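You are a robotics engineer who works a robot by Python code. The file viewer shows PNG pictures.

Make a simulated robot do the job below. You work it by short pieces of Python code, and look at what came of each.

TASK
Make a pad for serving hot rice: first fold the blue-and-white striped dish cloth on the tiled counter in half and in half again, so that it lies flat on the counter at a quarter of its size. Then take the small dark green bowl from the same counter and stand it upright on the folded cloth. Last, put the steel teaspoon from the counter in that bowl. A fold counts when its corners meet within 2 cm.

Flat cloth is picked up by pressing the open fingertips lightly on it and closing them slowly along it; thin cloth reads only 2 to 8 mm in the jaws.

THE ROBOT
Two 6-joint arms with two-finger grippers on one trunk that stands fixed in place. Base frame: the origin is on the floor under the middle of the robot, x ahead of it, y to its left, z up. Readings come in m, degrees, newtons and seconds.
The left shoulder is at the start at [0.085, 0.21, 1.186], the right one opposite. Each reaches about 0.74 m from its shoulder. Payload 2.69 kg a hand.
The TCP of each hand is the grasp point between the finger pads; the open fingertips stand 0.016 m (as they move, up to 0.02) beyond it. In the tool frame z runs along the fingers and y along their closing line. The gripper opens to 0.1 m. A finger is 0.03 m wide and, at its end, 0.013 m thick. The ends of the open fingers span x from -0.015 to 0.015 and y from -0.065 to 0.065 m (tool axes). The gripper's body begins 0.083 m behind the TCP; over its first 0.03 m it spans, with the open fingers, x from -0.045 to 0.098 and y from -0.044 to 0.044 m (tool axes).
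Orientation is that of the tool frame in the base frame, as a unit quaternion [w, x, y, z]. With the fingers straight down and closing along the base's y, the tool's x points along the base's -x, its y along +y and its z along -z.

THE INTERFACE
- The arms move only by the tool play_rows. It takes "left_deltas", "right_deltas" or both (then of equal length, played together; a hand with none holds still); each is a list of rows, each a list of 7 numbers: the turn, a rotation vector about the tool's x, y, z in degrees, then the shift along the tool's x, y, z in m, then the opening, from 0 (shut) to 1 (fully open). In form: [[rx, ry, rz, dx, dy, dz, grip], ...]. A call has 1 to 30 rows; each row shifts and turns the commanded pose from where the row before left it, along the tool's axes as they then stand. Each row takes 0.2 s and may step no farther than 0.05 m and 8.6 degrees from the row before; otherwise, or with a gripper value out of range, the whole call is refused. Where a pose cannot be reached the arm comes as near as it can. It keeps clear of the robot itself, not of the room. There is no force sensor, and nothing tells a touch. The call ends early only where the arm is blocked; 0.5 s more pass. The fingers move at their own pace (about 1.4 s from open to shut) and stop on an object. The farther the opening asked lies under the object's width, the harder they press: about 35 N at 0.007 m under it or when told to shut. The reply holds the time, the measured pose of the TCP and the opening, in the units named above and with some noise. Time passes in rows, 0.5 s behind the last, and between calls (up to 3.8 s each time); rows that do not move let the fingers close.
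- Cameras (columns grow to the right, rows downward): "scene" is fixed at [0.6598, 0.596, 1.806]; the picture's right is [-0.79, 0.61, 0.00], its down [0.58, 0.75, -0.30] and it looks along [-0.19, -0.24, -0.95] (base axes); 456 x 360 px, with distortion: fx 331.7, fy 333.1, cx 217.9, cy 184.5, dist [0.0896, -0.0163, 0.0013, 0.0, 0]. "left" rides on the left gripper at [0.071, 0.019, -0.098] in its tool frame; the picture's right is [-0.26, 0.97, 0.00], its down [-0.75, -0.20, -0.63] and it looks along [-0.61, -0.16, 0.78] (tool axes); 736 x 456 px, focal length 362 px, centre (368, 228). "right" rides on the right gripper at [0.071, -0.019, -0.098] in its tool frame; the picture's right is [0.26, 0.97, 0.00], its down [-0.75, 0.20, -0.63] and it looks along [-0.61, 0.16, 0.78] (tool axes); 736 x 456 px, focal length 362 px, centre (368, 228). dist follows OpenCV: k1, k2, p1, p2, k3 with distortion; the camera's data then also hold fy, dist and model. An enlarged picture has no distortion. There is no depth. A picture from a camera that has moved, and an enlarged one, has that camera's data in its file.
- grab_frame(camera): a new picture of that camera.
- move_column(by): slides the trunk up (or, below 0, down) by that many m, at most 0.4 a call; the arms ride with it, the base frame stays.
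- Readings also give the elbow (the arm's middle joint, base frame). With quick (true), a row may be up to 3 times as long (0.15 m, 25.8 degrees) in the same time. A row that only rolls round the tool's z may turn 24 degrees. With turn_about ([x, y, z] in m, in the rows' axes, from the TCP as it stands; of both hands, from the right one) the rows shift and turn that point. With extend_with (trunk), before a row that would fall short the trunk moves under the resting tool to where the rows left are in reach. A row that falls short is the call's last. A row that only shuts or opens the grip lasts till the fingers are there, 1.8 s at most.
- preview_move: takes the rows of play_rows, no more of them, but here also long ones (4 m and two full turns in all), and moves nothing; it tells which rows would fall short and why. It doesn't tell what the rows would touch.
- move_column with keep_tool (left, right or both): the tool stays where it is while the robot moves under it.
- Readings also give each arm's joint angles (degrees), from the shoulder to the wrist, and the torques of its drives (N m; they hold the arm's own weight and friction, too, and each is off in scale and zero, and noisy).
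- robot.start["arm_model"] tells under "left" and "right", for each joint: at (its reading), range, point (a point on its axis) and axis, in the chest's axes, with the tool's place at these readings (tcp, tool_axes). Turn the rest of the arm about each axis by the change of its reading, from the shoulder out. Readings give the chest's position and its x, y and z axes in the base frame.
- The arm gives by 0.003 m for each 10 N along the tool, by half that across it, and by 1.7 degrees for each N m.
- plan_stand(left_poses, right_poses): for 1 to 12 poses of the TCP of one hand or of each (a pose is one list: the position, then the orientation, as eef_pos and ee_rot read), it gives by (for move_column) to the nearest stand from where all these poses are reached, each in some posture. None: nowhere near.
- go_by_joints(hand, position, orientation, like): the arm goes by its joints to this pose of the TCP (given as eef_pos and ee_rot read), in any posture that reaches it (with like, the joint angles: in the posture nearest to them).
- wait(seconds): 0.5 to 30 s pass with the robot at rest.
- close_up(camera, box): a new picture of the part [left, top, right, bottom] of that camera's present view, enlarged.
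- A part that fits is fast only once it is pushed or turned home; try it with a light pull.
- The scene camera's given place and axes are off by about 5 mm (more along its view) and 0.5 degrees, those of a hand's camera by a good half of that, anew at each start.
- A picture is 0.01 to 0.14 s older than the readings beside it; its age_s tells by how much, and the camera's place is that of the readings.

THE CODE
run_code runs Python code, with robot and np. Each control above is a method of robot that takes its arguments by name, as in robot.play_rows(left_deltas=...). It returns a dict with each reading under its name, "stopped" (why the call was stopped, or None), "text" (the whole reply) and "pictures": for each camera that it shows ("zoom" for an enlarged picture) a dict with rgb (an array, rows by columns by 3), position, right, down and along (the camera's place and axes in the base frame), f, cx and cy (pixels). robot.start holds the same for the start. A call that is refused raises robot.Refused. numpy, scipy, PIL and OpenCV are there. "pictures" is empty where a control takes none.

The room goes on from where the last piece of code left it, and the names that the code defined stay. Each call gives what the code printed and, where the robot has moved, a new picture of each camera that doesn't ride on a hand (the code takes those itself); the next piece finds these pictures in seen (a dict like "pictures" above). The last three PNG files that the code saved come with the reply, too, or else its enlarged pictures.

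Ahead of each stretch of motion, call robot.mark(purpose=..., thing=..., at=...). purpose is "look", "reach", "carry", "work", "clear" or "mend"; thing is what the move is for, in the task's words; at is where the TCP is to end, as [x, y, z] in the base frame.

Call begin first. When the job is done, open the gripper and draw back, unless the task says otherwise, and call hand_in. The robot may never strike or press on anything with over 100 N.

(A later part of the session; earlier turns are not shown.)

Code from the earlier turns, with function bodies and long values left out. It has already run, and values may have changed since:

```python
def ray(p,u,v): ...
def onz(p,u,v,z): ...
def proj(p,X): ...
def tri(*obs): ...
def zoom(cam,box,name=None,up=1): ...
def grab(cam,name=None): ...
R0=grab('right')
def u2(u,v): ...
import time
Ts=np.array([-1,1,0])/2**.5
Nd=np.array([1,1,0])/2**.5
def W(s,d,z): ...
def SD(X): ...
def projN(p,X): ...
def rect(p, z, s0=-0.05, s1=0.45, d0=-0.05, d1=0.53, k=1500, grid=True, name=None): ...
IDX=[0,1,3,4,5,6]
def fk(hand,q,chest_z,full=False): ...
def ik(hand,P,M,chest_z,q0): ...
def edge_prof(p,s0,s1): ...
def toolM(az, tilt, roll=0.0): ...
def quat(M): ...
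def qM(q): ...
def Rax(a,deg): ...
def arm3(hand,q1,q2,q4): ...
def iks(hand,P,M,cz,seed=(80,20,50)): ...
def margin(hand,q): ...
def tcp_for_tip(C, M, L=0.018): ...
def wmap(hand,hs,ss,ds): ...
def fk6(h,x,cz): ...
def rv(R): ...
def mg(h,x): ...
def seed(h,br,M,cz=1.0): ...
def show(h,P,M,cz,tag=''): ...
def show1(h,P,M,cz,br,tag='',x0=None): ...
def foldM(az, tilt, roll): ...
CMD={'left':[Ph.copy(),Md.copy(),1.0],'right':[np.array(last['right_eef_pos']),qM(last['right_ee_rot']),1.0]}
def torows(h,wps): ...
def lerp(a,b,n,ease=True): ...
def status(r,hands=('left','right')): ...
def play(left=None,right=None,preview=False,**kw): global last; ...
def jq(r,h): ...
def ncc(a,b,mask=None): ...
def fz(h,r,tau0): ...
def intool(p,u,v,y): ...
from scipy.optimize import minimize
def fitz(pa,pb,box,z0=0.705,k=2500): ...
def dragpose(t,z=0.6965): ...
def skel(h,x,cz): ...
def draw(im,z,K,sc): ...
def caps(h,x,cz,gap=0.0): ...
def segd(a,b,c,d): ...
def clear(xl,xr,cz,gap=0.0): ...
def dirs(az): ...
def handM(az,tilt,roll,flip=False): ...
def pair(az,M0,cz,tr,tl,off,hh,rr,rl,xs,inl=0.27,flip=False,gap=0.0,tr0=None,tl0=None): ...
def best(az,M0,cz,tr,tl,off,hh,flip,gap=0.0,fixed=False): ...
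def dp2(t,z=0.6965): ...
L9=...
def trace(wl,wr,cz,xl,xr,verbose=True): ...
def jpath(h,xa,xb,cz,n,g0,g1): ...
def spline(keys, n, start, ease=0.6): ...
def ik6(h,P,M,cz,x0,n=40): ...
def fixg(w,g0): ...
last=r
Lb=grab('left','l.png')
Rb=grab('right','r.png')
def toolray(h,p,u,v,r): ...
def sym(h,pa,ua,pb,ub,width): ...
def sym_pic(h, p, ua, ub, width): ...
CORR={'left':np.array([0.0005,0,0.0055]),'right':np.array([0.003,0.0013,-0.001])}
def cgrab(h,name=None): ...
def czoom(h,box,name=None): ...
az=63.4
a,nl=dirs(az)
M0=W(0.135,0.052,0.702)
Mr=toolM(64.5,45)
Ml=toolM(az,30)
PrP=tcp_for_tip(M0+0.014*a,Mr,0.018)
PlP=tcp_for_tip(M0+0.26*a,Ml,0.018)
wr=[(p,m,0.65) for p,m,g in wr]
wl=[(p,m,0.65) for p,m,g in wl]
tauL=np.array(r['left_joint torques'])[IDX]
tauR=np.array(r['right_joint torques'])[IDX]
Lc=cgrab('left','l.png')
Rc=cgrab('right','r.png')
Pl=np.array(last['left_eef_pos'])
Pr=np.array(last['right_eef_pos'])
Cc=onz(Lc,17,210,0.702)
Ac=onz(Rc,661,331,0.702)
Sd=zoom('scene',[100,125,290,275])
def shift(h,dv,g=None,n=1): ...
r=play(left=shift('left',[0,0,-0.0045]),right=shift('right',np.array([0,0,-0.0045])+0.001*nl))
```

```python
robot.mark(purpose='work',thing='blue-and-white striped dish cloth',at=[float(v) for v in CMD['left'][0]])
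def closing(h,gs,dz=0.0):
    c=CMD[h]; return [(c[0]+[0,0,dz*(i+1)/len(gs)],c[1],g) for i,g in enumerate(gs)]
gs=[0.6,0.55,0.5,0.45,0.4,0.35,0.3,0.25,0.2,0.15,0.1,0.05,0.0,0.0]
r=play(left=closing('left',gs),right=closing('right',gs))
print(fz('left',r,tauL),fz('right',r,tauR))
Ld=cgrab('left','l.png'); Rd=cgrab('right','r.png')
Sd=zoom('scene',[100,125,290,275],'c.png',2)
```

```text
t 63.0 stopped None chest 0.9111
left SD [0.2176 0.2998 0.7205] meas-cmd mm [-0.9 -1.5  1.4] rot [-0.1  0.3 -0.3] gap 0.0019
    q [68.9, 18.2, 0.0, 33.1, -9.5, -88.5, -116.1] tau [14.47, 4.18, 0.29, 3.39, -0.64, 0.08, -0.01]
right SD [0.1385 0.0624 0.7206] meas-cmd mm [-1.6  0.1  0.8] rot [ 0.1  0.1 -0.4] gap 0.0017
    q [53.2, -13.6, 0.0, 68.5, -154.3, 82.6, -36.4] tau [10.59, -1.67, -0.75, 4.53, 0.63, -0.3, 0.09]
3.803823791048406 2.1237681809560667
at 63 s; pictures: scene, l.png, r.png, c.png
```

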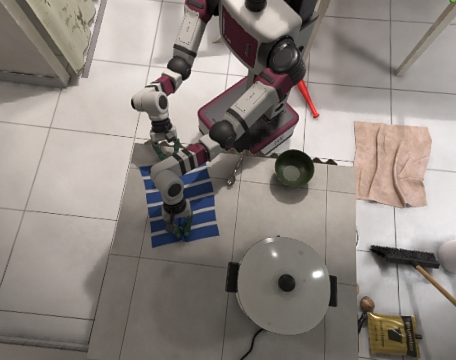

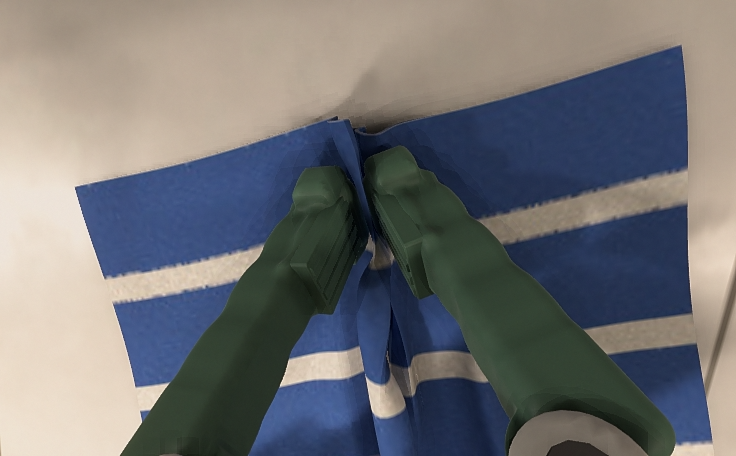

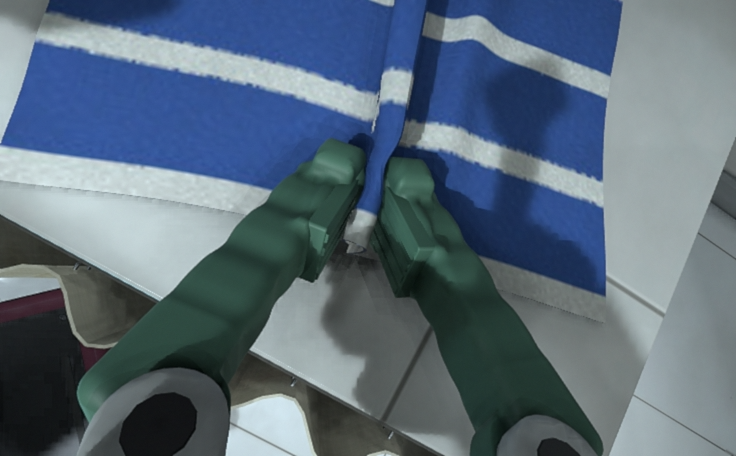

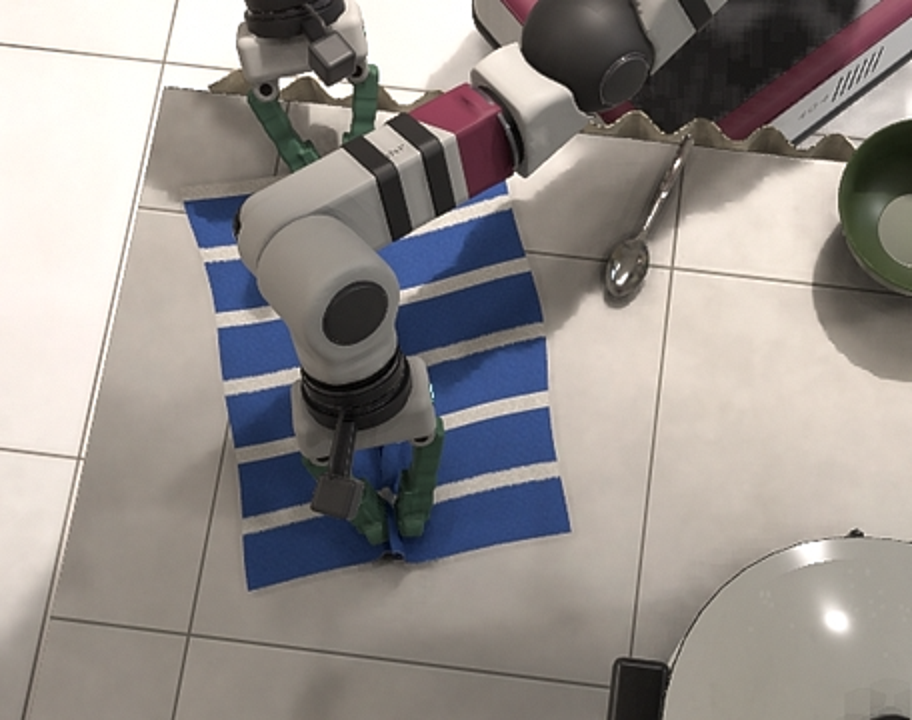

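```python
Pl=np.array(last['left_eef_pos']); Pr=np.array(last['right_eef_pos'])
for nm,p,P,uv in (('C',Ld,Pl,(75,187)),('D',Ld,Pl,(682,45)),('A',Rd,Pr,(604,322)),('Bedge',Rd,Pr,(1,146))):
    X=onz(p,*uv,0.702); print(nm,SD(X),'across %.4f along %.4f'%((X-P)@nl,(X-P)@a))
czoom('left',[240,90,520,456],'a.png'); czoom('right',[250,0,520,300],'b.png')
czoom('left',[290,100,440,280],'c.png');
```

```text
C [0.3415 0.3009 0.702 ] across 0.1172 along 0.0401
D [0.1242 0.3687 0.702 ] across -0.1104 along 0.0359
A [0.0212 0.0845 0.702 ] across -0.1183 along -0.0161
Bedge [0.2552 0.023  0.702 ] across 0.1232 along -0.0006
at 63 s; pictures: a.png, b.png, c.png
```

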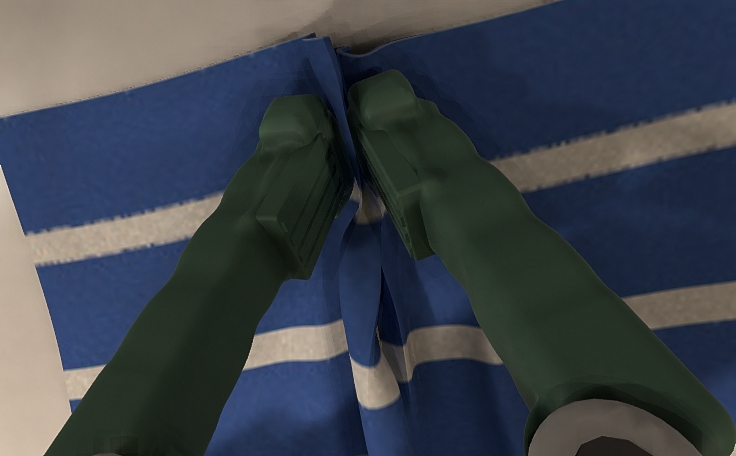

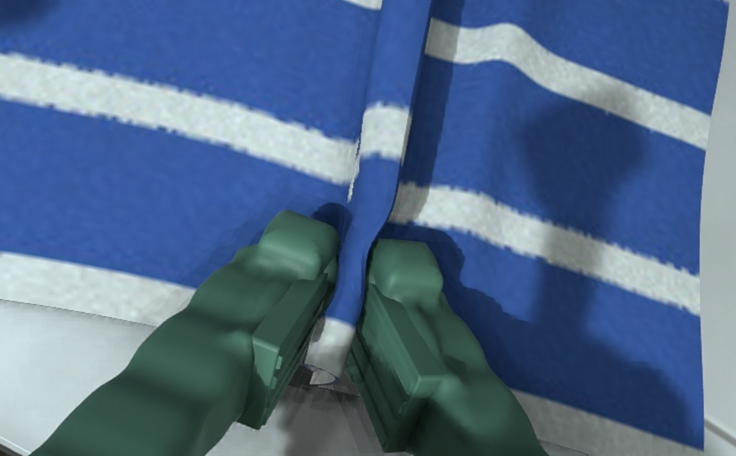

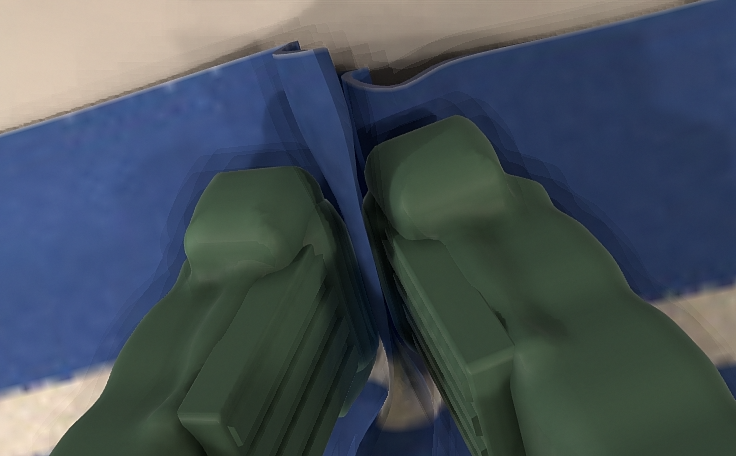

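```python
tipR=np.array([-0.011,0,0.014]); tipL=np.array([-0.011,0,0.014])
GR0=np.array(last['right_eef_pos'])+Mr@tipR; GL0=np.array(last['left_eef_pos'])+Ml@tipL
dR=CMD['right'][0]-np.array(last['right_eef_pos']); dL=CMD['left'][0]-np.array(last['left_eef_pos'])
print(SD(GR0),SD(GL0),np.linalg.norm(GR0-GL0))
def key(h,off,hh,roll,dt=0,al=0,g=0.0):
    if h=='right': M=Rax(a,roll)@toolM(64.5,45+dt); G=GR0; tp=tipR
    else: M=Rax(a,roll)@toolM(az,30+dt); G=GL0; tp=tipL
    return (G+off*nl+al*a+[0,0,hh]-M@tp,M,g)
cz=last['chest position'][2]
def evalk(kl,kr,cz,xl,xr):
    xl,el,ps=ik6('left',kl[0],kl[1],cz,xl,30); xr,er,_=ik6('right',kr[0],kr[1],cz,xr,30)
    if el>5e-4 or er>5e-4: return None
    return min(mg('left',xl),mg('right',xr)),clear(xl,xr,cz,0.0),ps[2][2]
xl0=jq(last,'left'); xr0=jq(last,'right')
for off,hh in ((0.015,0.06),(0.04,0.128),(0.05,0.128),(0.0,0.10),(-0.04,0.05),(-0.075,0.008),(-0.11,0.008)):
    out=[]
    for rr in (0,10,20,30):
        for rl in (-30,-20,-10,0,10):
            for dtl in (0,6,12):
                e=evalk(key('left',off,hh,rl,dtl),key('right',off,hh,rr),cz,xl0,xr0)
                if e and e[0]>6 and e[1][0]>0.03: out.append((abs(rr)*0.3+abs(rl)*0.5+dtl*1.5-min(e[0],15),rr,rl,dtl,round(e[0]),float(e[1][0]),round(e[2],2)))
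    print(off,hh,[tuple(float(v) for v in o[1:]) for o in sorted(out)[:3]])
```

```text
[0.1392 0.0644 0.7029] [0.2169 0.2974 0.7029] 0.24556878121559264
0.015 0.06 [(10.0, 0.0, 0.0, 13.0, 0.043, 0.86), (0.0, 0.0, 0.0, 9.0, 0.035, 0.86), (20.0, 0.0, 0.0, 14.0, 0.053, 0.86)]
0.04 0.128 [(10.0, 10.0, 0.0, 9.0, 0.031, 0.93), (20.0, 10.0, 0.0, 9.0, 0.039, 0.93), (30.0, 10.0, 0.0, 9.0, 0.049, 0.93)]
0.05 0.128 [(0.0, -30.0, 0.0, 6.0, 0.067, 0.81), (10.0, -30.0, 0.0, 6.0, 0.079, 0.81), (20.0, -30.0, 0.0, 6.0, 0.095, 0.81)]
0.0 0.1 [(0.0, 0.0, 0.0, 14.0, 0.031, 0.91), (10.0, 0.0, 0.0, 17.0, 0.041, 0.91), (20.0, 0.0, 0.0, 18.0, 0.051, 0.91)]
-0.04 0.05 [(0.0, -10.0, 0.0, 17.0, 0.043, 0.88), (10.0, -10.0, 0.0, 19.0, 0.054, 0.88), (0.0, -20.0, 0.0, 17.0, 0.057, 0.83)]
-0.075 0.008 [(0.0, -20.0, 0.0, 19.0, 0.056, 0.86), (10.0, -20.0, 0.0, 21.0, 0.067, 0.86), (0.0, -30.0, 0.0, 19.0, 0.067, 0.81)]
-0.11 0.008 [(0.0, -30.0, 0.0, 17.0, 0.067, 0.87), (0.0, -30.0, 6.0, 22.0, 0.05, 0.85), (0.0, -30.0, 12.0, 22.0, 0.039, 0.84)]
at 63 s; pictures: none, as the robot has not moved
```

```python
def path(h,keys,n,ease=0.6):
    from scipy.interpolate import PchipInterpolator
    K=np.array(keys,float); s=np.r_[0,np.cumsum(np.linalg.norm(np.diff(K[:,:2],axis=0),axis=1)+1e-4)]; f=PchipInterpolator(s/s[-1],K)
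    return [key(h,*f(min(1,(1-ease)*t+ease*(3*t*t-2*t**3)))) for t in np.arange(1,n+1)/n]
n=12
kl=[(0,0,0,0,0),(0.008,0.05,0,1,0.001),(0.036,0.128,6,4,-0.004)]
kr=[(0,0,0,0,0),(0.008,0.05,8,0,0.0),(0.036,0.128,20,0,-0.005)]
wl=path('left',kl,n); wr=path('right',kr,n)
trace(wl,wr,cz,xl0,xr0)
pr=play(left=wl,right=wr,preview=True)
```

```text
0 L [  69   19   35   -9  -90 -117] m25 e0.000 R [  54  -13   68 -153   83  -35] m10 e0.000 elz 0.85 0.032 fore-cam
1 L [  69   19   36   -9  -92 -117] m23 e0.000 R [  56  -13   68 -152   84  -33] m10 e0.000 elz 0.85 0.034 fore-cam
2 L [  69   19   38   -9  -93 -118] m22 e0.000 R [  57  -12   67 -150   85  -31] m11 e0.000 elz 0.85 0.036 fore-cam
3 L [  70   20   40   -9  -96 -119] m19 e0.000 R [  59  -11   66 -147   86  -29] m12 e0.000 elz 0.86 0.038 fore-cam
4 L [  70   20   42   -9  -98 -120] m17 e0.000 R [  61  -10   65 -145   88  -27] m13 e0.000 elz 0.86 0.039 fore-cam
5 L [  71   21   43   -9 -100 -121] m15 e0.000 R [  63   -9   64 -142   89  -24] m14 e0.000 elz 0.86 0.041 fore-cam
6 L [  72   21   44  -10 -102 -122] m13 e0.000 R [  65   -8   63 -140   90  -22] m15 e0.000 elz 0.87 0.042 fore-cam
7 L [  73   21   45  -11 -104 -123] m11 e0.000 R [  67   -8   63 -138   91  -20] m15 e0.000 elz 0.87 0.042 fore-cam
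8 L [  74   22   45  -12 -106 -124] m9 e0.000 R [  68   -7   62 -136   91  -17] m16 e0.000 elz 0.88 0.041 fore-cam
9 L [  75   22   46  -13 -107 -126] m8 e0.000 R [  70   -7   62 -134   92  -15] m16 e0.000 elz 0.88 0.041 fore-cam
10 L [  75   22   46  -14 -109 -127] m6 e0.000 R [  71   -7   62 -133   93  -14] m16 e0.000 elz 0.89 0.041 fore-cam
11 L [  76   22   46  -15 -109 -128] m6 e0.000 R [  71   -7   62 -132   93  -13] m16 e0.000 elz 0.89 0.041 fore-cam
every row is in reach
at 63 s; pictures: scene
```

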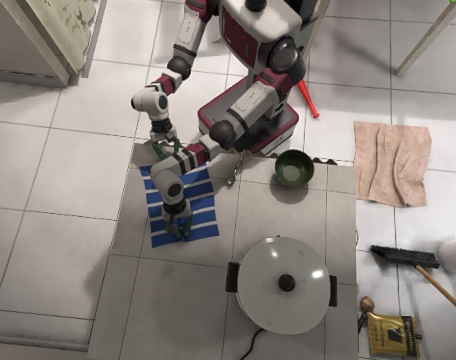

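```python
robot.mark(purpose='work',thing='blue-and-white striped dish cloth',at=[float(v) for v in wl[-1][0]])
r=play(left=wl,right=wr)
Le=cgrab('left','l.png'); Re=cgrab('right','r.png')
Sd=zoom('scene',[100,125,290,275],'c.png',2)
```

```text
t 65.9 stopped None chest 0.9114
left SD [0.2492 0.2868 0.8489] meas-cmd mm [1.4 2.5 0.4] rot [-0.2 -0.2  0.1] gap 0.0018
    q [76.1, 22.1, 0.0, 45.1, -14.3, -109.1, -127.8] tau [16.22, 4.74, 0.14, 3.75, -1.06, 0.44, 0.06]
right SD [0.1681 0.049  0.8475] meas-cmd mm [-1.4  2.5 -0. ] rot [ 0.1  0.1 -0.3] gap 0.0017
    q [71.4, -6.7, 0.0, 61.9, -131.7, 92.9, -13.0] tau [12.38, 0.35, -0.97, 4.61, 0.87, -0.71, 0.11]
at 67 s; pictures: scene, l.png, r.png, c.png
```

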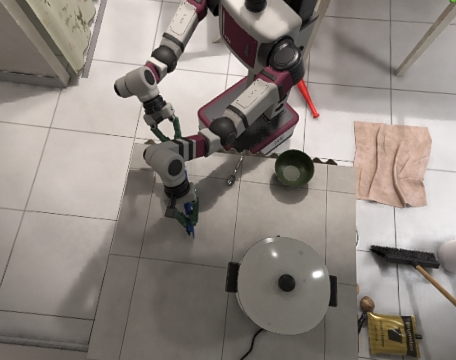

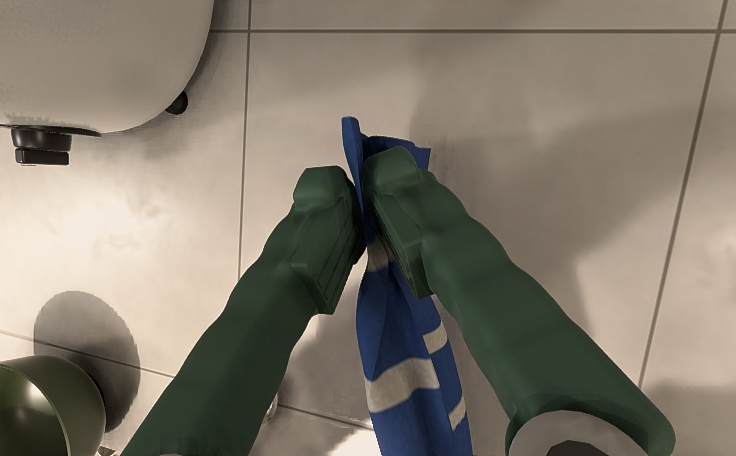

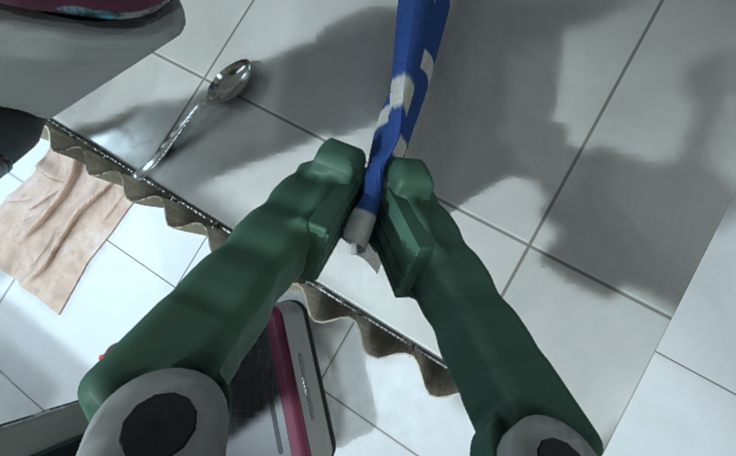

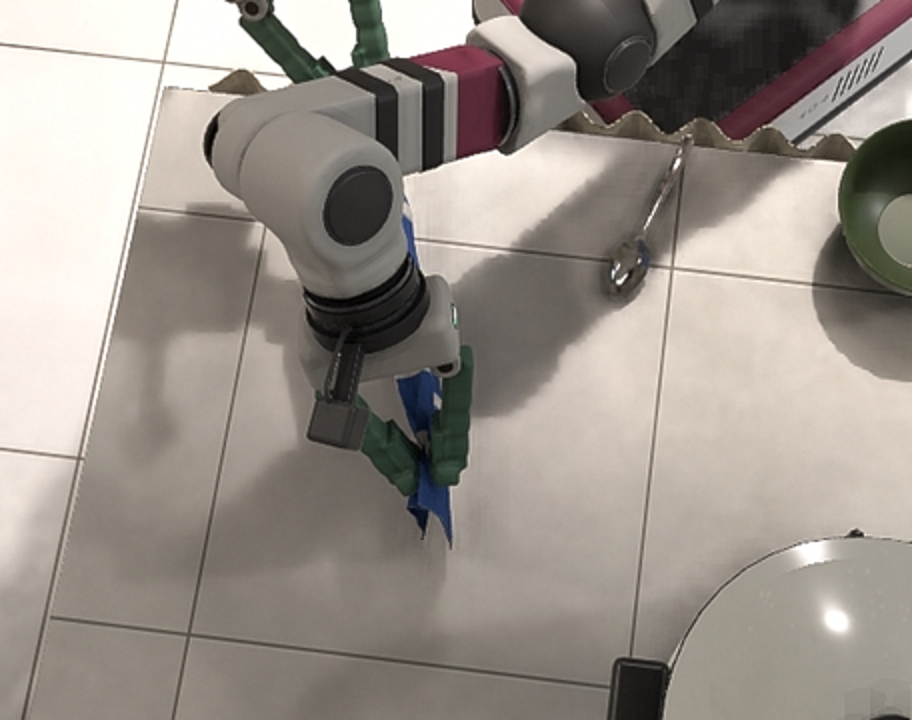

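```python
zE=zoom('scene',[160,195,222,244],'a.png',2); zF=czoom('left',[310,95,460,215],'b.png')
t0=time.time(); res=[]
for gam in (15,30,45,60,75):
    ag,ng=dirs(gam)
    # strip must lie on the counter, right of the spoon
    for ms in (0.13,0.16,0.19):
        md=0.012+0.15*abs(np.sin(np.radians(gam-45)))
        M0_=W(ms,md,0.702); best_=None
        for cz_ in (0.85,0.92,0.99):
            Rs=[];Ls=[]
            for tr in (20,30,45,57):
                for flip in (False,True):
                    if flip and tr>45: continue
                    for dy in (0,8):
                      M=handM(gam+dy,tr,0,flip); P=tcp_for_tip(M0_+0.014*ag,toolM(gam+dy,tr))
                      for br in (1,-1):
                        x,e,_=ik6('right',P,M,cz_,seed('right',br,M),25)
                        if e<5e-4 and mg('right',x)>4: Rs.append((x,tr,flip,br,dy))
            for tl in (-30,-15,0,15):
                M=toolM(gam,tl); P=tcp_for_tip(M0_+0.136*ag,M)
                for br in (1,-1):
                    x,e,ps=ik6('left',P,M,cz_,seed('left',br,M),25)
                    if e<5e-4 and mg('left',x)>4 and ps[2][2]>0.79: Ls.append((x,tl,br))
            for xr,*pr_ in Rs:
                for xl,*pl_ in Ls:
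                    c_=clear(xl,xr,cz_,0.05); res.append((float(c_[0]),gam,ms,cz_,pr_,pl_,c_[1]+'-'+c_[2],round(mg('right',xr)),round(mg('left',xl))))
for gam in (15,30,45,60,75):
    for o in sorted([o for o in res if o[1]==gam],key=lambda o:-o[0])[:4]: print(o)
    for o in sorted([o for o in res if o[1]==gam and o[5][1]==-1 and not o[4][1] and o[4][2]==1],key=lambda o:-o[0])[:2]: print('   same postures',o)
print(time.time()-t0)
```

```text
(0.094, 60, 0.13, 0.92, [57, False, 1, 0], [0, 1], 'f-1-f-1', 8, 6)
(0.094, 60, 0.13, 0.99, [57, False, 1, 0], [0, 1], 'f-1-f-1', 7, 5)
(0.09, 60, 0.13, 0.92, [45, True, 1, 0], [0, 1], 'f-1-f1', 6, 6)
(0.09, 60, 0.13, 0.92, [57, False, 1, 8], [0, 1], 'f1-f1', 11, 6)
   same postures (0.078, 60, 0.16, 0.99, [57, False, 1, 8], [-15, -1], 'el-cam', 6, 7)
   same postures (0.054, 60, 0.13, 0.99, [57, False, 1, 8], [0, -1], 'fore-cam', 10, 12)
(0.094, 75, 0.13, 0.92, [57, False, 1, 0], [0, 1], 'f-1-f-1', 13, 8)
(0.094, 75, 0.13, 0.99, [57, False, 1, 0], [0, 1], 'f-1-f-1', 12, 7)
(0.094, 75, 0.16, 0.99, [57, False, 1, 0], [0, 1], 'f-1-f-1', 9, 10)
(0.094, 75, 0.19, 0.99, [57, False, 1, 0], [0, 1], 'f-1-f-1', 5, 9)
   same postures (0.084, 75, 0.16, 0.99, [57, False, 1, 0], [-15, -1], 'f-1-f-1', 9, 5)
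   same postures (0.079, 75, 0.16, 0.99, [57, False, 1, 8], [-15, -1], 'f1-f1', 11, 5)
10.073583126068115
at 71 s; pictures: a.png, b.png
```

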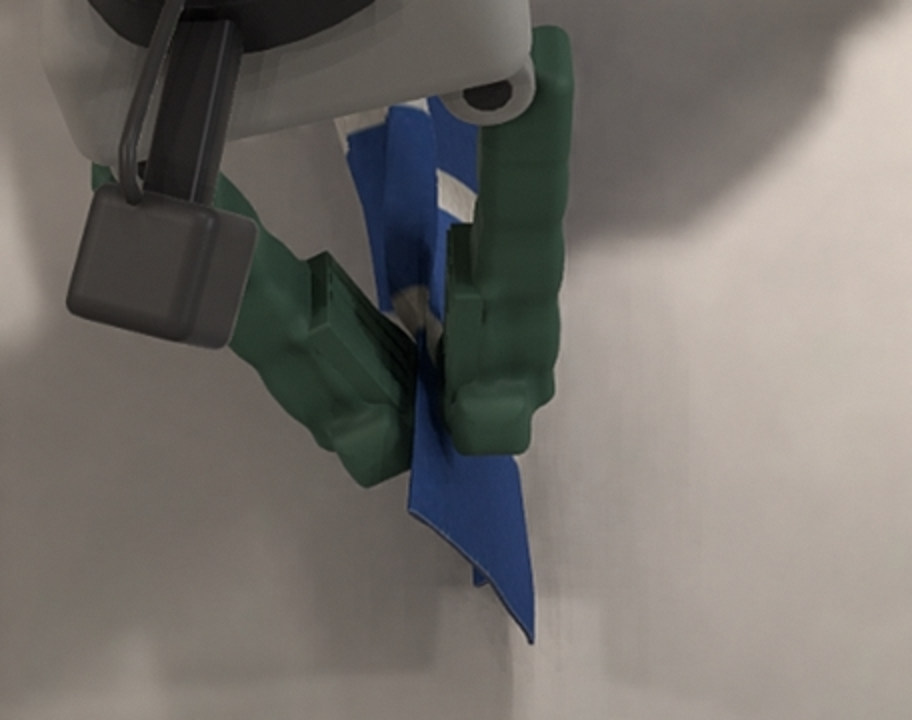

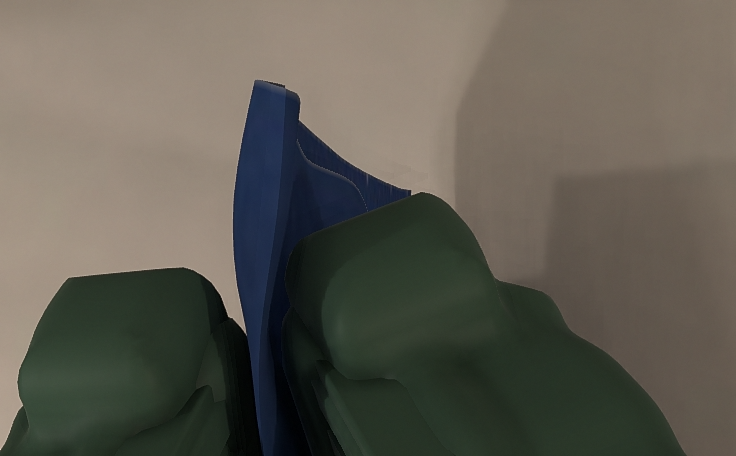

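```python
Gl=np.array(last['left_eef_pos'])+qM(last['left_ee_rot'])@tipL
def rel(X): return np.array([(X-Gl)@a,(X-Gl)@nl,X[2]])
# the scene camera reads about (+3,-4) mm off in (s,d)
def cs(p):
    p=dict(p); p['position']=p['position']-0.005*Ts+0.005*Nd; return p
zEc=cs(zE)
print('grip',rel(Gl))
for nm,us,ul in (('ridge end',(411,510),(258,81)),('corner1',(532,643),(410,190)),('corner2',(478,586),(410,190))):
    X,e=tri((zEc,*u2(*us)),(zF,*ul)); print(nm,rel(X),e)
for z in (0.705,0.715,0.73):
    print(z,rel(onz(zEc,*u2(532,643),z)),rel(onz(zEc,*u2(478,586),z)),rel(onz(zF,410,190,z)))
print(rel(onz(zEc,*u2(411,510),0.855)),rel(onz(zF,258,81,0.855)))
Le=cgrab('left','l.png'); Re=cgrab('right','r.png')
import sys,os; print(sys.version,os.cpu_count())
import importlib
for m in ('numba','mujoco','torch','jax','cffi','Cython'): print(m,importlib.util.find_spec(m) is not None)
```

```text
grip [0.     0.     0.8312]
ridge end [ 0.0311 -0.0094  0.8655] [0.0004, 0.0004]
corner1 [0.0389 0.003  0.7236] [0.0017, 0.0017]
corner2 [ 0.0325 -0.0042  0.7726] [0.0015, 0.0015]
0.705 [0.035  0.0038 0.705 ] [ 0.02   -0.0059  0.705 ] [0.0422 0.0043 0.705 ]
0.715 [0.0366 0.0042 0.715 ] [ 0.0218 -0.0054  0.715 ] [0.0409 0.0029 0.715 ]
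0.73 [0.039  0.0047 0.73  ] [ 0.0244 -0.0048  0.73  ] [0.0389 0.0007 0.73  ]
[ 0.0288 -0.0096  0.855 ] [ 0.0338 -0.0073  0.855 ]
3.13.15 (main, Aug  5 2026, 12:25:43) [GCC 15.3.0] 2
numba False
mujoco True
torch False
jax False
cffi False
Cython False
at 76 s; pictures: l.png, r.png
```

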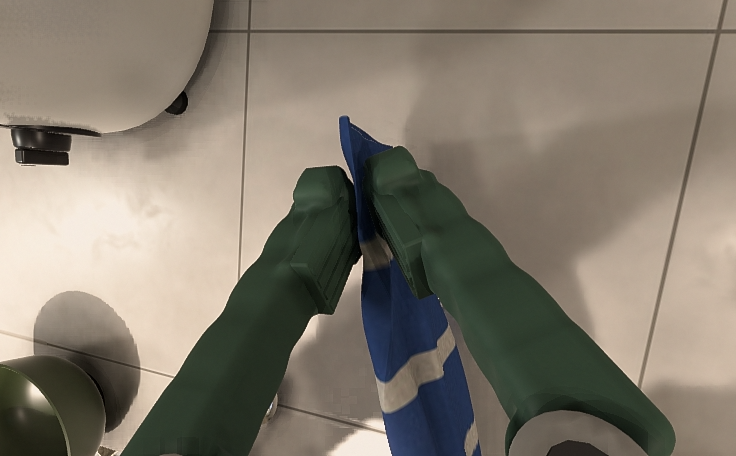

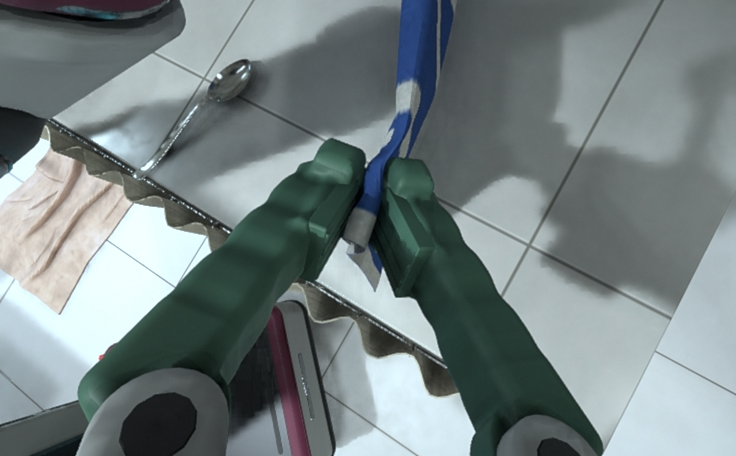

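```python
def solve(h,G,M,cz,x0=None,tp=np.array([-0.011,0,0.014])):
    x,e,ps=ik6(h,G-M@tp,M,cz,seed(h,1 if h=='right' else -1,M) if x0 is None else x0,25)
    if e>5e-4: return None
    m=min(mg(h,x),x[2]-12)
    if h=='left':
        es=SD(ps[2])
        if es[1]>-0.07: m=min(m,(es[2]-0.78)*300)
    return x,m
t0=time.time(); res=[]
for gam in (45,50,55,60,65):
    ag,ng=dirs(gam)
    for ms,md in ((0.13,0.02),(0.13,0.045),(0.155,0.02),(0.155,0.045),(0.18,0.02),(0.18,0.045)):
        M0_=W(ms,md,0.703); o=[]
        for cz_ in (0.86,0.92,0.98,1.04):
            Rs=[(s,tr,dy) for tr in (30,40,50,57) for dy in (0,10) for s in [solve('right',M0_+0.014*ag,toolM(gam+dy,tr),cz_)] if s and s[1]>3]
            Ls=[(s,tl) for tl in (-20,-10,0,10) for s in [solve('left',M0_+0.134*ag,toolM(gam,tl),cz_)] if s and s[1]>3]
            for sr,tr,dy in Rs:
                for sl,tl in Ls:
                    c_=clear(sl[0],sr[0],cz_,0.05); o.append((round(min(c_[0]*250,sr[1],sl[1]),1),cz_,tr,dy,tl,float(c_[0]),round(sr[1]),round(sl[1])))
        if o: print(gam,ms,md,[tuple(float(x) for x in v) for v in sorted(o)[::-1][:2]])
print(time.time()-t0)
```

```text
45 0.13 0.02 [(5.5, 1.04, 57.0, 10.0, 10.0, 0.024, 6.0, 24.0), (5.4, 0.92, 57.0, 10.0, 0.0, 0.032, 5.0, 7.0)]
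45 0.13 0.045 [(4.0, 0.98, 57.0, 10.0, 10.0, 0.016, 5.0, 20.0), (2.0, 0.92, 57.0, 10.0, 10.0, 0.008, 6.0, 10.0)]
50 0.13 0.02 [(7.6, 1.04, 57.0, 10.0, 0.0, 0.064, 8.0, 9.0), (7.2, 1.04, 50.0, 10.0, 0.0, 0.049, 7.0, 9.0)]
50 0.13 0.045 [(7.7, 1.04, 57.0, 10.0, 10.0, 0.032, 8.0, 18.0), (5.0, 0.98, 57.0, 10.0, 10.0, 0.02, 7.0, 16.0)]
50 0.155 0.02 [(3.5, 1.04, 57.0, 10.0, 10.0, 0.02, 3.0, 15.0), (3.5, 1.04, 57.0, 10.0, 0.0, 0.05, 3.0, 16.0)]
50 0.155 0.045 [(4.0, 1.04, 57.0, 10.0, 10.0, 0.023, 4.0, 21.0), (3.1, 0.98, 50.0, 10.0, 0.0, 0.028, 3.0, 13.0)]
55 0.13 0.02 [(9.5, 1.04, 57.0, 10.0, 0.0, 0.062, 10.0, 20.0), (9.0, 1.04, 50.0, 10.0, 0.0, 0.047, 9.0, 20.0)]
55 0.13 0.045 [(9.4, 0.98, 57.0, 10.0, 0.0, 0.057, 9.0, 17.0), (9.1, 0.98, 50.0, 10.0, 0.0, 0.041, 9.0, 17.0)]
55 0.155 0.02 [(5.6, 1.04, 57.0, 10.0, 10.0, 0.024, 6.0, 13.0), (5.6, 1.04, 57.0, 10.0, 0.0, 0.056, 6.0, 12.0)]
55 0.155 0.045 [(5.9, 1.04, 57.0, 10.0, 10.0, 0.026, 6.0, 18.0), (5.9, 1.04, 57.0, 10.0, 0.0, 0.059, 6.0, 21.0)]
60 0.13 0.02 [(11.2, 1.04, 57.0, 10.0, 0.0, 0.066, 11.0, 15.0), (10.6, 1.04, 50.0, 10.0, 0.0, 0.049, 11.0, 15.0)]
60 0.13 0.045 [(11.0, 1.04, 57.0, 10.0, 0.0, 0.071, 11.0, 12.0), (10.8, 0.98, 57.0, 10.0, 0.0, 0.06, 11.0, 11.0)]
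60 0.155 0.02 [(7.5, 1.04, 57.0, 10.0, 0.0, 0.061, 8.0, 9.0), (7.5, 1.04, 57.0, 10.0, -10.0, 0.089, 8.0, 12.0)]
60 0.155 0.045 [(7.7, 1.04, 57.0, 10.0, 10.0, 0.031, 8.0, 15.0), (7.7, 1.04, 57.0, 10.0, 0.0, 0.062, 8.0, 16.0)]
60 0.18 0.02 [(3.6, 1.04, 57.0, 10.0, 10.0, 0.025, 4.0, 7.0), (3.6, 1.04, 57.0, 10.0, 0.0, 0.058, 4.0, 5.0)]
60 0.18 0.045 [(4.1, 1.04, 57.0, 10.0, 10.0, 0.026, 4.0, 11.0), (4.1, 1.04, 57.0, 10.0, 0.0, 0.057, 4.0, 11.0)]
65 0.13 0.02 [(12.7, 1.04, 57.0, 10.0, -10.0, 0.099, 13.0, 14.0), (12.0, 1.04, 50.0, 10.0, -10.0, 0.085, 12.0, 14.0)]
65 0.13 0.045 [(12.4, 1.04, 57.0, 10.0, 0.0, 0.072, 12.0, 18.0), (11.9, 1.04, 50.0, 10.0, 0.0, 0.055, 12.0, 18.0)]
65 0.155 0.02 [(9.2, 1.04, 57.0, 10.0, -20.0, 0.1, 9.0, 14.0), (8.4, 1.04, 50.0, 10.0, -20.0, 0.098, 8.0, 14.0)]
65 0.155 0.045 [(9.2, 1.04, 57.0, 10.0, 0.0, 0.067, 9.0, 12.0), (9.2, 1.04, 57.0, 10.0, -10.0, 0.097, 9.0, 17.0)]
65 0.18 0.02 [(5.5, 1.04, 57.0, 10.0, -20.0, 0.1, 6.0, 7.0), (4.6, 1.04, 50.0, 10.0, -20.0, 0.098, 5.0, 7.0)]
65 0.18 0.045 [(5.9, 1.04, 57.0, 10.0, 10.0, 0.031, 6.0, 9.0), (5.9, 1.04, 57.0, 10.0, 0.0, 0.064, 6.0, 8.0)]
14.236121654510498
at 76 s; pictures: none, as the robot has not moved
```

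```python
Lsp=np.linalg.norm(GR0-GL0)
def oriM(h,beta,tau,psi,rho):
    # rho>0: fingers swing toward the trailing side (azimuth beta-90)
    ab,_=dirs(beta); return Rax(ab,-rho)@toolM(beta+psi,tau)
def twist(h,tau,psi):
    t0_=45 if h=='right' else 30
    Ms=toolM(psi,tau); return min(np.degrees(np.linalg.norm(rv(Ms@(Rax([1,0,0],r_)@toolM(0,t0_)).T))) for r_ in range(-60,61,5))
TW={}
def options(h,G,beta,cz,rhos,lowok=None):
    o=[]
    for tau in ((-10,0,10,20,30,45,60) if h=='right' else (0,10,20,30)):
        for psi in ((0,-20,-40,-60) if h=='right' else (0,-15,-30)):
            if (h,tau,psi) not in TW: TW[h,tau,psi]=twist(h,tau,psi)
            for rho in rhos:
                M=oriM(h,beta,tau,psi,rho); s=solve(h,G,M,cz)
                if s and s[1]>4: o.append((round(TW[h,tau,psi]),tau,psi,rho,round(s[1]),s[0]))
    return sorted(o,key=lambda v:(v[0],-v[4]))
beta=147; ab,_=dirs(beta); ag,ng=dirs(beta-90)
Fm=W(0.15,0.018,0.703)
GRe=Fm-0.135*ab+0.033*ag; GLe=GRe+Lsp*ab
print(SD(GRe),SD(GLe))
for cz_ in (0.91,0.97):
  for nm,dv,rhos in (('top',0.115*ag+[0,0,0.122],(30,45,60,75,90)),('mid',0.06*ag+[0,0,0.075],(30,45,60,75)),('end',np.array([0,0,0.008]),(20,30,45))):
    Ro=options('right',GRe+dv,beta,cz_,rhos); Lo=options('left',GLe+dv,beta,cz_,(0,15,30,45,60))
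    print(cz_,nm,'R',[v[:5] for v in Ro[:4]]); print('      L',[v[:5] for v in Lo[:4]])
    if Ro and Lo: print('      clear',clear(Lo[0][5],Ro[0][5],cz_,0.02),Lo[0][5].round(),Ro[0][5].round())
```

```text
[0.0248 0.0783 0.703 ] [0.265  0.0273 0.703 ]
0.91 top R [(55, -10, 0, 75, 14), (57, -10, -20, 75, 15), (57, -10, -20, 90, 10), (64, -10, -40, 90, 12)]
      L [(18, 20, -15, 60, 5), (25, 10, -15, 60, 6), (30, 30, -30, 60, 10), (30, 0, 0, 60, 6)]
      clear (np.float64(0.01), 'fore', 'hand') [  46.   -6.   94.  -77. -110.  -68.] [  72.   -9.   32. -131.   31. -135.]
0.91 mid R [(35, 10, 0, 60, 8), (35, 10, 0, 75, 7), (40, 10, -20, 75, 17), (40, 10, -20, 60, 12)]
      L [(10, 20, 0, 60, 4), (15, 30, -15, 60, 5)]
      clear (np.float64(0.037), 'fore', 'cam') [  38.  -19.   95.  -85. -109.  -49.] [  76.   -0.   20. -115.   58. -151.]
0.91 end R [(32, 20, -20, 45, 8), (35, 10, 0, 45, 25), (40, 10, -20, 45, 25), (45, 0, 0, 45, 19)]
      L []
0.97 top R [(55, -10, 0, 75, 9), (57, -10, -20, 75, 7)]
      L [(10, 20, 0, 60, 6), (15, 30, -15, 60, 6), (18, 20, -15, 60, 11), (20, 10, 0, 60, 12)]
      clear (np.float64(0.013), 'fore', 'hand') [  39.   -8.   91.  -73. -109.  -45.] [  69.  -12.   21. -112.   22. -159.]
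0.97 mid R [(45, 0, 0, 60, 18), (45, 0, 0, 75, 7), (48, 0, -20, 60, 18), (48, 0, -20, 75, 16)]
      L [(15, 30, -15, 60, 4), (25, 10, -15, 45, 5), (30, 30, -30, 45, 5), (30, 0, 0, 45, 4)]
      clear (np.float64(0.025), 'fore', 'cam') [  31.  -19.   80.  -90. -106.  -44.] [  63.   -5.   36. -130.   50. -142.]
0.97 end R [(35, 10, 0, 45, 17), (40, 10, -20, 45, 20), (45, 0, 0, 45, 19), (45, 0, 0, 30, 12)]
      L []
at 76 s; pictures: none, as the robot has not moved
```

```python
def options(h,G,beta,cz,rhos):
    o=[]
    for tau in ((-10,0,10,20,30,37,45) if h=='right' else (0,10,20,30)):
        for psi in ((0,-15,-30) if h=='right' else (0,-15)):
            if (h,tau,psi) not in TW: TW[h,tau,psi]=twist(h,tau,psi)
            for rho in rhos:
                M=oriM(h,beta,tau,psi,rho); s=solve(h,G,M,cz)
                if s and s[1]>4: o.append((round(TW[h,tau,psi]),tau,psi,rho,round(s[1]),s[0]))
    return sorted(o,key=lambda v:(v[0],-v[4]))
def bestpair(GRx,beta,cz,rr,rl,k=2):
    ab,_=dirs(beta)
    Ro=options('right',GRx,beta,cz,rr); Lo=options('left',GRx+Lsp*ab,beta,cz,rl); o=[]
    for R_ in Ro[:14]:
        for L_ in Lo[:20]:
            c_=clear(L_[5],R_[5],cz,0.02)[0]
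            if c_>0.028: o.append((R_[0]+1.3*L_[0]-0.3*min(R_[4],L_[4],12),R_[:5],L_[:5],float(c_)))
    return [v[1:] for v in sorted(o)[:k]] or (len(Ro),len(Lo))
t0=time.time()
for beta,Ge in ((118,W(0.055,0.045,0.703)),(128,W(0.045,0.05,0.703))):
  ag,ng=dirs(beta-90)
  for cz_ in (0.91,0.98):
    for nm,dv,rr,rl in (('top',0.115*ag+[0,0,0.122],(45,60,75,90),(15,30,45,60)),('mid',0.06*ag+[0,0,0.072],(30,45,60,75),(15,30,45,60)),('end',np.array([0,0,0.008]),(20,32,45),(0,15,30,45))):
        print(beta,cz_,nm,bestpair(Ge+dv,beta,cz_,rr,rl))
print(time.time()-t0)
```

```text
118 0.91 top [((15, 30, 0, 75, 21), (15, 30, -15, 60, 22), 0.032), ((15, 30, 0, 60, 6), (15, 30, -15, 60, 22), 0.036)]
118 0.91 mid [((0, 45, 0, 60, 17), (0, 30, 0, 60, 17), 0.062), ((0, 45, 0, 75, 10), (0, 30, 0, 60, 17), 0.067)]
118 0.91 end [((0, 45, 0, 32, 21), (0, 30, 0, 45, 10), 0.063), ((0, 45, 0, 45, 26), (0, 30, 0, 45, 10), 0.059)]
118 0.98 top [((15, 30, 0, 75, 4), (0, 30, 0, 45, 8), 0.054), ((15, 30, 0, 75, 4), (0, 30, 0, 60, 22), 0.035)]
118 0.98 mid [((8, 37, 0, 60, 22), (0, 30, 0, 60, 15), 0.048), ((8, 37, 0, 60, 22), (0, 30, 0, 45, 11), 0.048)]
118 0.98 end [((0, 45, 0, 32, 7), (0, 30, 0, 45, 7), 0.07), ((0, 45, 0, 45, 24), (0, 30, 0, 45, 7), 0.064)]
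128 0.91 top [((25, 20, 0, 75, 18), (10, 20, 0, 60, 8), 0.05), ((29, 20, -15, 60, 10), (10, 20, 0, 60, 8), 0.04)]
128 0.91 mid [((8, 37, 0, 60, 4), (0, 30, 0, 60, 12), 0.045), ((8, 37, 0, 75, 4), (0, 30, 0, 60, 12), 0.05)]
128 0.91 end [((0, 45, 0, 45, 4), (30, 0, 0, 45, 6), 0.171), ((0, 45, 0, 45, 4), (33, 0, -15, 45, 7), 0.17)]
128 0.98 top [((35, 10, 0, 90, 8), (0, 30, 0, 60, 15), 0.029), ((29, 20, -15, 75, 6), (10, 20, 0, 60, 18), 0.047)]
128 0.98 mid [((15, 30, 0, 60, 14), (0, 30, 0, 60, 10), 0.036), ((15, 30, 0, 60, 14), (0, 30, 0, 45, 5), 0.034)]
128 0.98 end [((8, 37, 0, 45, 14), (15, 30, -15, 30, 5), 0.05), ((8, 37, 0, 45, 14), (18, 20, -15, 30, 7), 0.084)]
22.4263117313385
at 76 s; pictures: none, as the robot has not moved
```

```python
tp=np.array([-0.011,0,0.014])
beta=121; ab,_=dirs(beta); ag,ng=dirs(beta-90)
GRe=W(0.042,0.05,0.703)
def pose2(h,GR,beta,tau,psi,rho,g=0.0):
    M=oriM(h,beta,tau,psi,rho); G=GR+(Lsp*dirs(beta)[0] if h=='left' else 0); return (G-M@tp,M,g)
def lowest(h,x,cz,gap=0.0):
    # least height of the hand's parts above the counter, where they are over it
    o=[]
    for k,(p0,p1,rad) in caps(h,x,cz,gap).items():
        for t in np.linspace(0,1 if k[0]!='f' or k=='fore' else 0.6,7):
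            q=SD(p0+(p1-p0)*t); dx=np.hypot(max(0,-q[0]),max(0,-0.025-q[1])); o.append((round(float(np.hypot(dx,max(q[2]-0.70,0))-rad),3),k))
    return min(o)
def optframe(GR,beta,cz,x0,ref,wt,xl,xr):
    def f(v,det=False):
        kr=pose2('right',GR,beta,v[0],v[1],v[2]); kl=pose2('left',GR,beta,v[3],v[4],v[5])
        xl_,el,_=ik6('left',kl[0],kl[1],cz,xl,15); xr_,er,_=ik6('right',kr[0],kr[1],cz,xr,15)
        ml=min(mg('left',xl_),xl_[2]-12); mr=min(mg('right',xr_),xr_[2]-12); c_=clear(xl_,xr_,cz,0.0)[0]
        if det: return xl_,xr_,ml,mr,c_,el,er
        return (wt*(v-ref)**2).sum()/100+3*max(0,9-ml)**2/4+3*max(0,9-mr)**2/4+(max(0,0.042-c_)*300)**2+3000*(el+er)
    r=minimize(f,x0,method='Nelder-Mead',options=dict(initial_simplex=np.vstack([x0,x0+6*np.eye(6)]),maxfev=260,xatol=0.5,fatol=0.02))
    return r.x,f(r.x,True)
GRc=CMD['right'][0]+CMD['right'][1]@tp; GLc=CMD['left'][0]+CMD['left'][1]@tp
bc=np.degrees(np.arctan2(*(GLc-GRc)[1::-1])); print(SD(GRc),SD(GLc),bc,np.linalg.norm(GLc-GRc))
GRt=GRe+0.125*ag+[0,0,0.129]
for cz in (0.9114,0.95):
    v=np.array([45,1,-20,34,0,-6.]); xl=jq(last,'left'); xr=jq(last,'right'); KF=[]
    fr=[(GRc+(GRt-GRc)*t,bc+(beta-bc)*t,-20+85*t,-6+56*t) for t in (0.33,0.66,1.0)]+[(GRe+0.085*ag+[0,0,0.097],beta,60,50),(GRe+0.045*ag+[0,0,0.058],beta,52,47),(GRe+[0,0,0.012],beta,42,42)]
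    for GR,b,rr,rl in fr:
        x0=v.copy(); x0[2]=rr; x0[5]=rl
        v,(xl,xr,ml,mr,c_,el,er)=optframe(GR,b,cz,x0,np.array([45,0,rr,30,0,rl]),np.array([1,0.7,0.3,1.3,1,0.3]),xl,xr); KF.append((GR,b,v))
        print(cz,SD(GR).round(3),round(b),v.round(),'m %.0f %.0f c %.3f e %.3f %.3f'%(ml,mr,c_,el,er),xl.round(),xr.round(),lowest('left',xl,cz),lowest('right',xr,cz))
    if cz<0.92: KF91=KF
```

```text
[0.1718 0.0483 0.8309] [0.2497 0.2823 0.8309] 63.426002666032 0.2465687810941931
0.9114 [0.119 0.089 0.831] 82 [44. -1.  7. 31. -6. 37.] m 9 20 c 0.070 e 0.000 0.000 [  49.   30.   97.   -1. -106.  -93.] [  81.   -3.   44. -135.   85.  -50.] (0.026, 'up') (0.152, 'f-1')
0.9114 [0.066 0.129 0.832] 101 [44. -1. 37. 31. -3. 47.] m 9 17 c 0.051 e 0.000 0.000 [  50.   19.   94.  -26. -106.  -79.] [  82.   -0.   29. -125.   67.  -97.] (0.008, 'up') (0.137, 'f-1')
0.9114 [0.012 0.171 0.832] 121 [25.  3. 78. 28. -5. 53.] m 9 9 c 0.042 e 0.000 0.000 [  53.    7.   85.  -48. -106.  -66.] [  74.   -3.   21.  -99.   38. -162.] (0.009, 'up') (0.089, 'fore')
0.9114 [0.021 0.132 0.8  ] 121 [37. -1. 67. 28. -0. 55.] m 9 9 c 0.050 e 0.000 0.000 [  46.    0.   93.  -56. -106.  -63.] [  72.    1.   21.  -99.   56. -154.] (0.008, 'up') (0.079, 'body')
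0.9114 [0.031 0.094 0.761] 121 [43. -2. 53. 29. -2. 51.] m 9 9 c 0.059 e 0.000 0.000 [  39.   -7.   98.  -62. -106.  -67.] [  70.    4.   21. -104.   69. -143.] (0.021, 'el') (0.055, 'f-1')
0.9114 [0.042 0.05  0.715] 121 [45. -0. 43. 28. -2. 43.] m 9 22 c 0.067 e 0.000 0.000 [  32.  -14.  103.  -65. -106.  -71.] [  62.    5.   34. -111.   78. -133.] (0.02, 'f-1') (0.016, 'f-1')
0.95 [0.119 0.089 0.831] 82 [46.  0.  8. 33. -3. 31.] m 9 18 c 0.057 e 0.000 0.000 [  49.   26.   90.   -6. -106.  -95.] [  74.   -5.   47. -135.   82.  -55.] (0.057, 'up') (0.151, 'f-1')
0.95 [0.066 0.129 0.832] 101 [44. -1. 36. 31. -2. 42.] m 9 16 c 0.052 e 0.000 0.000 [  48.   18.   91.  -24. -106.  -78.] [  78.   -2.   28. -124.   64. -101.] (0.037, 'up') (0.137, 'f-1')
0.95 [0.012 0.171 0.832] 121 [22. -1. 77. 25.  1. 56.] m 14 9 c 0.043 e 0.000 0.000 [  46.    5.   88.  -47. -101.  -58.] [  70.   -6.   21.  -97.   33. -163.] (0.025, 'up') (0.085, 'fore')
0.95 [0.021 0.132 0.8  ] 121 [35. -2. 68. 29. -1. 50.] m 9 9 c 0.048 e 0.000 0.000 [  43.   -0.   90.  -54. -106.  -61.] [  68.   -1.   21.  -98.   52. -159.] (0.029, 'up') (0.077, 'body')
0.95 [0.031 0.094 0.761] 121 [42. -2. 55. 29. -1. 48.] m 11 9 c 0.057 e 0.000 0.000 [  35.   -7.   95.  -60. -104.  -62.] [  66.    2.   21. -103.   65. -149.] (0.037, 'el') (0.054, 'f-1')
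0.95 [0.042 0.05  0.715] 121 [45. -0. 41. 30. -0. 40.] m 9 13 c 0.062 e 0.000 0.000 [  29.  -14.   98.  -63. -106.  -64.] [  62.    4.   25. -111.   75. -138.] (0.022, 'f-1') (0.018, 'f-1')
at 76 s; pictures: none, as the robot has not moved
```

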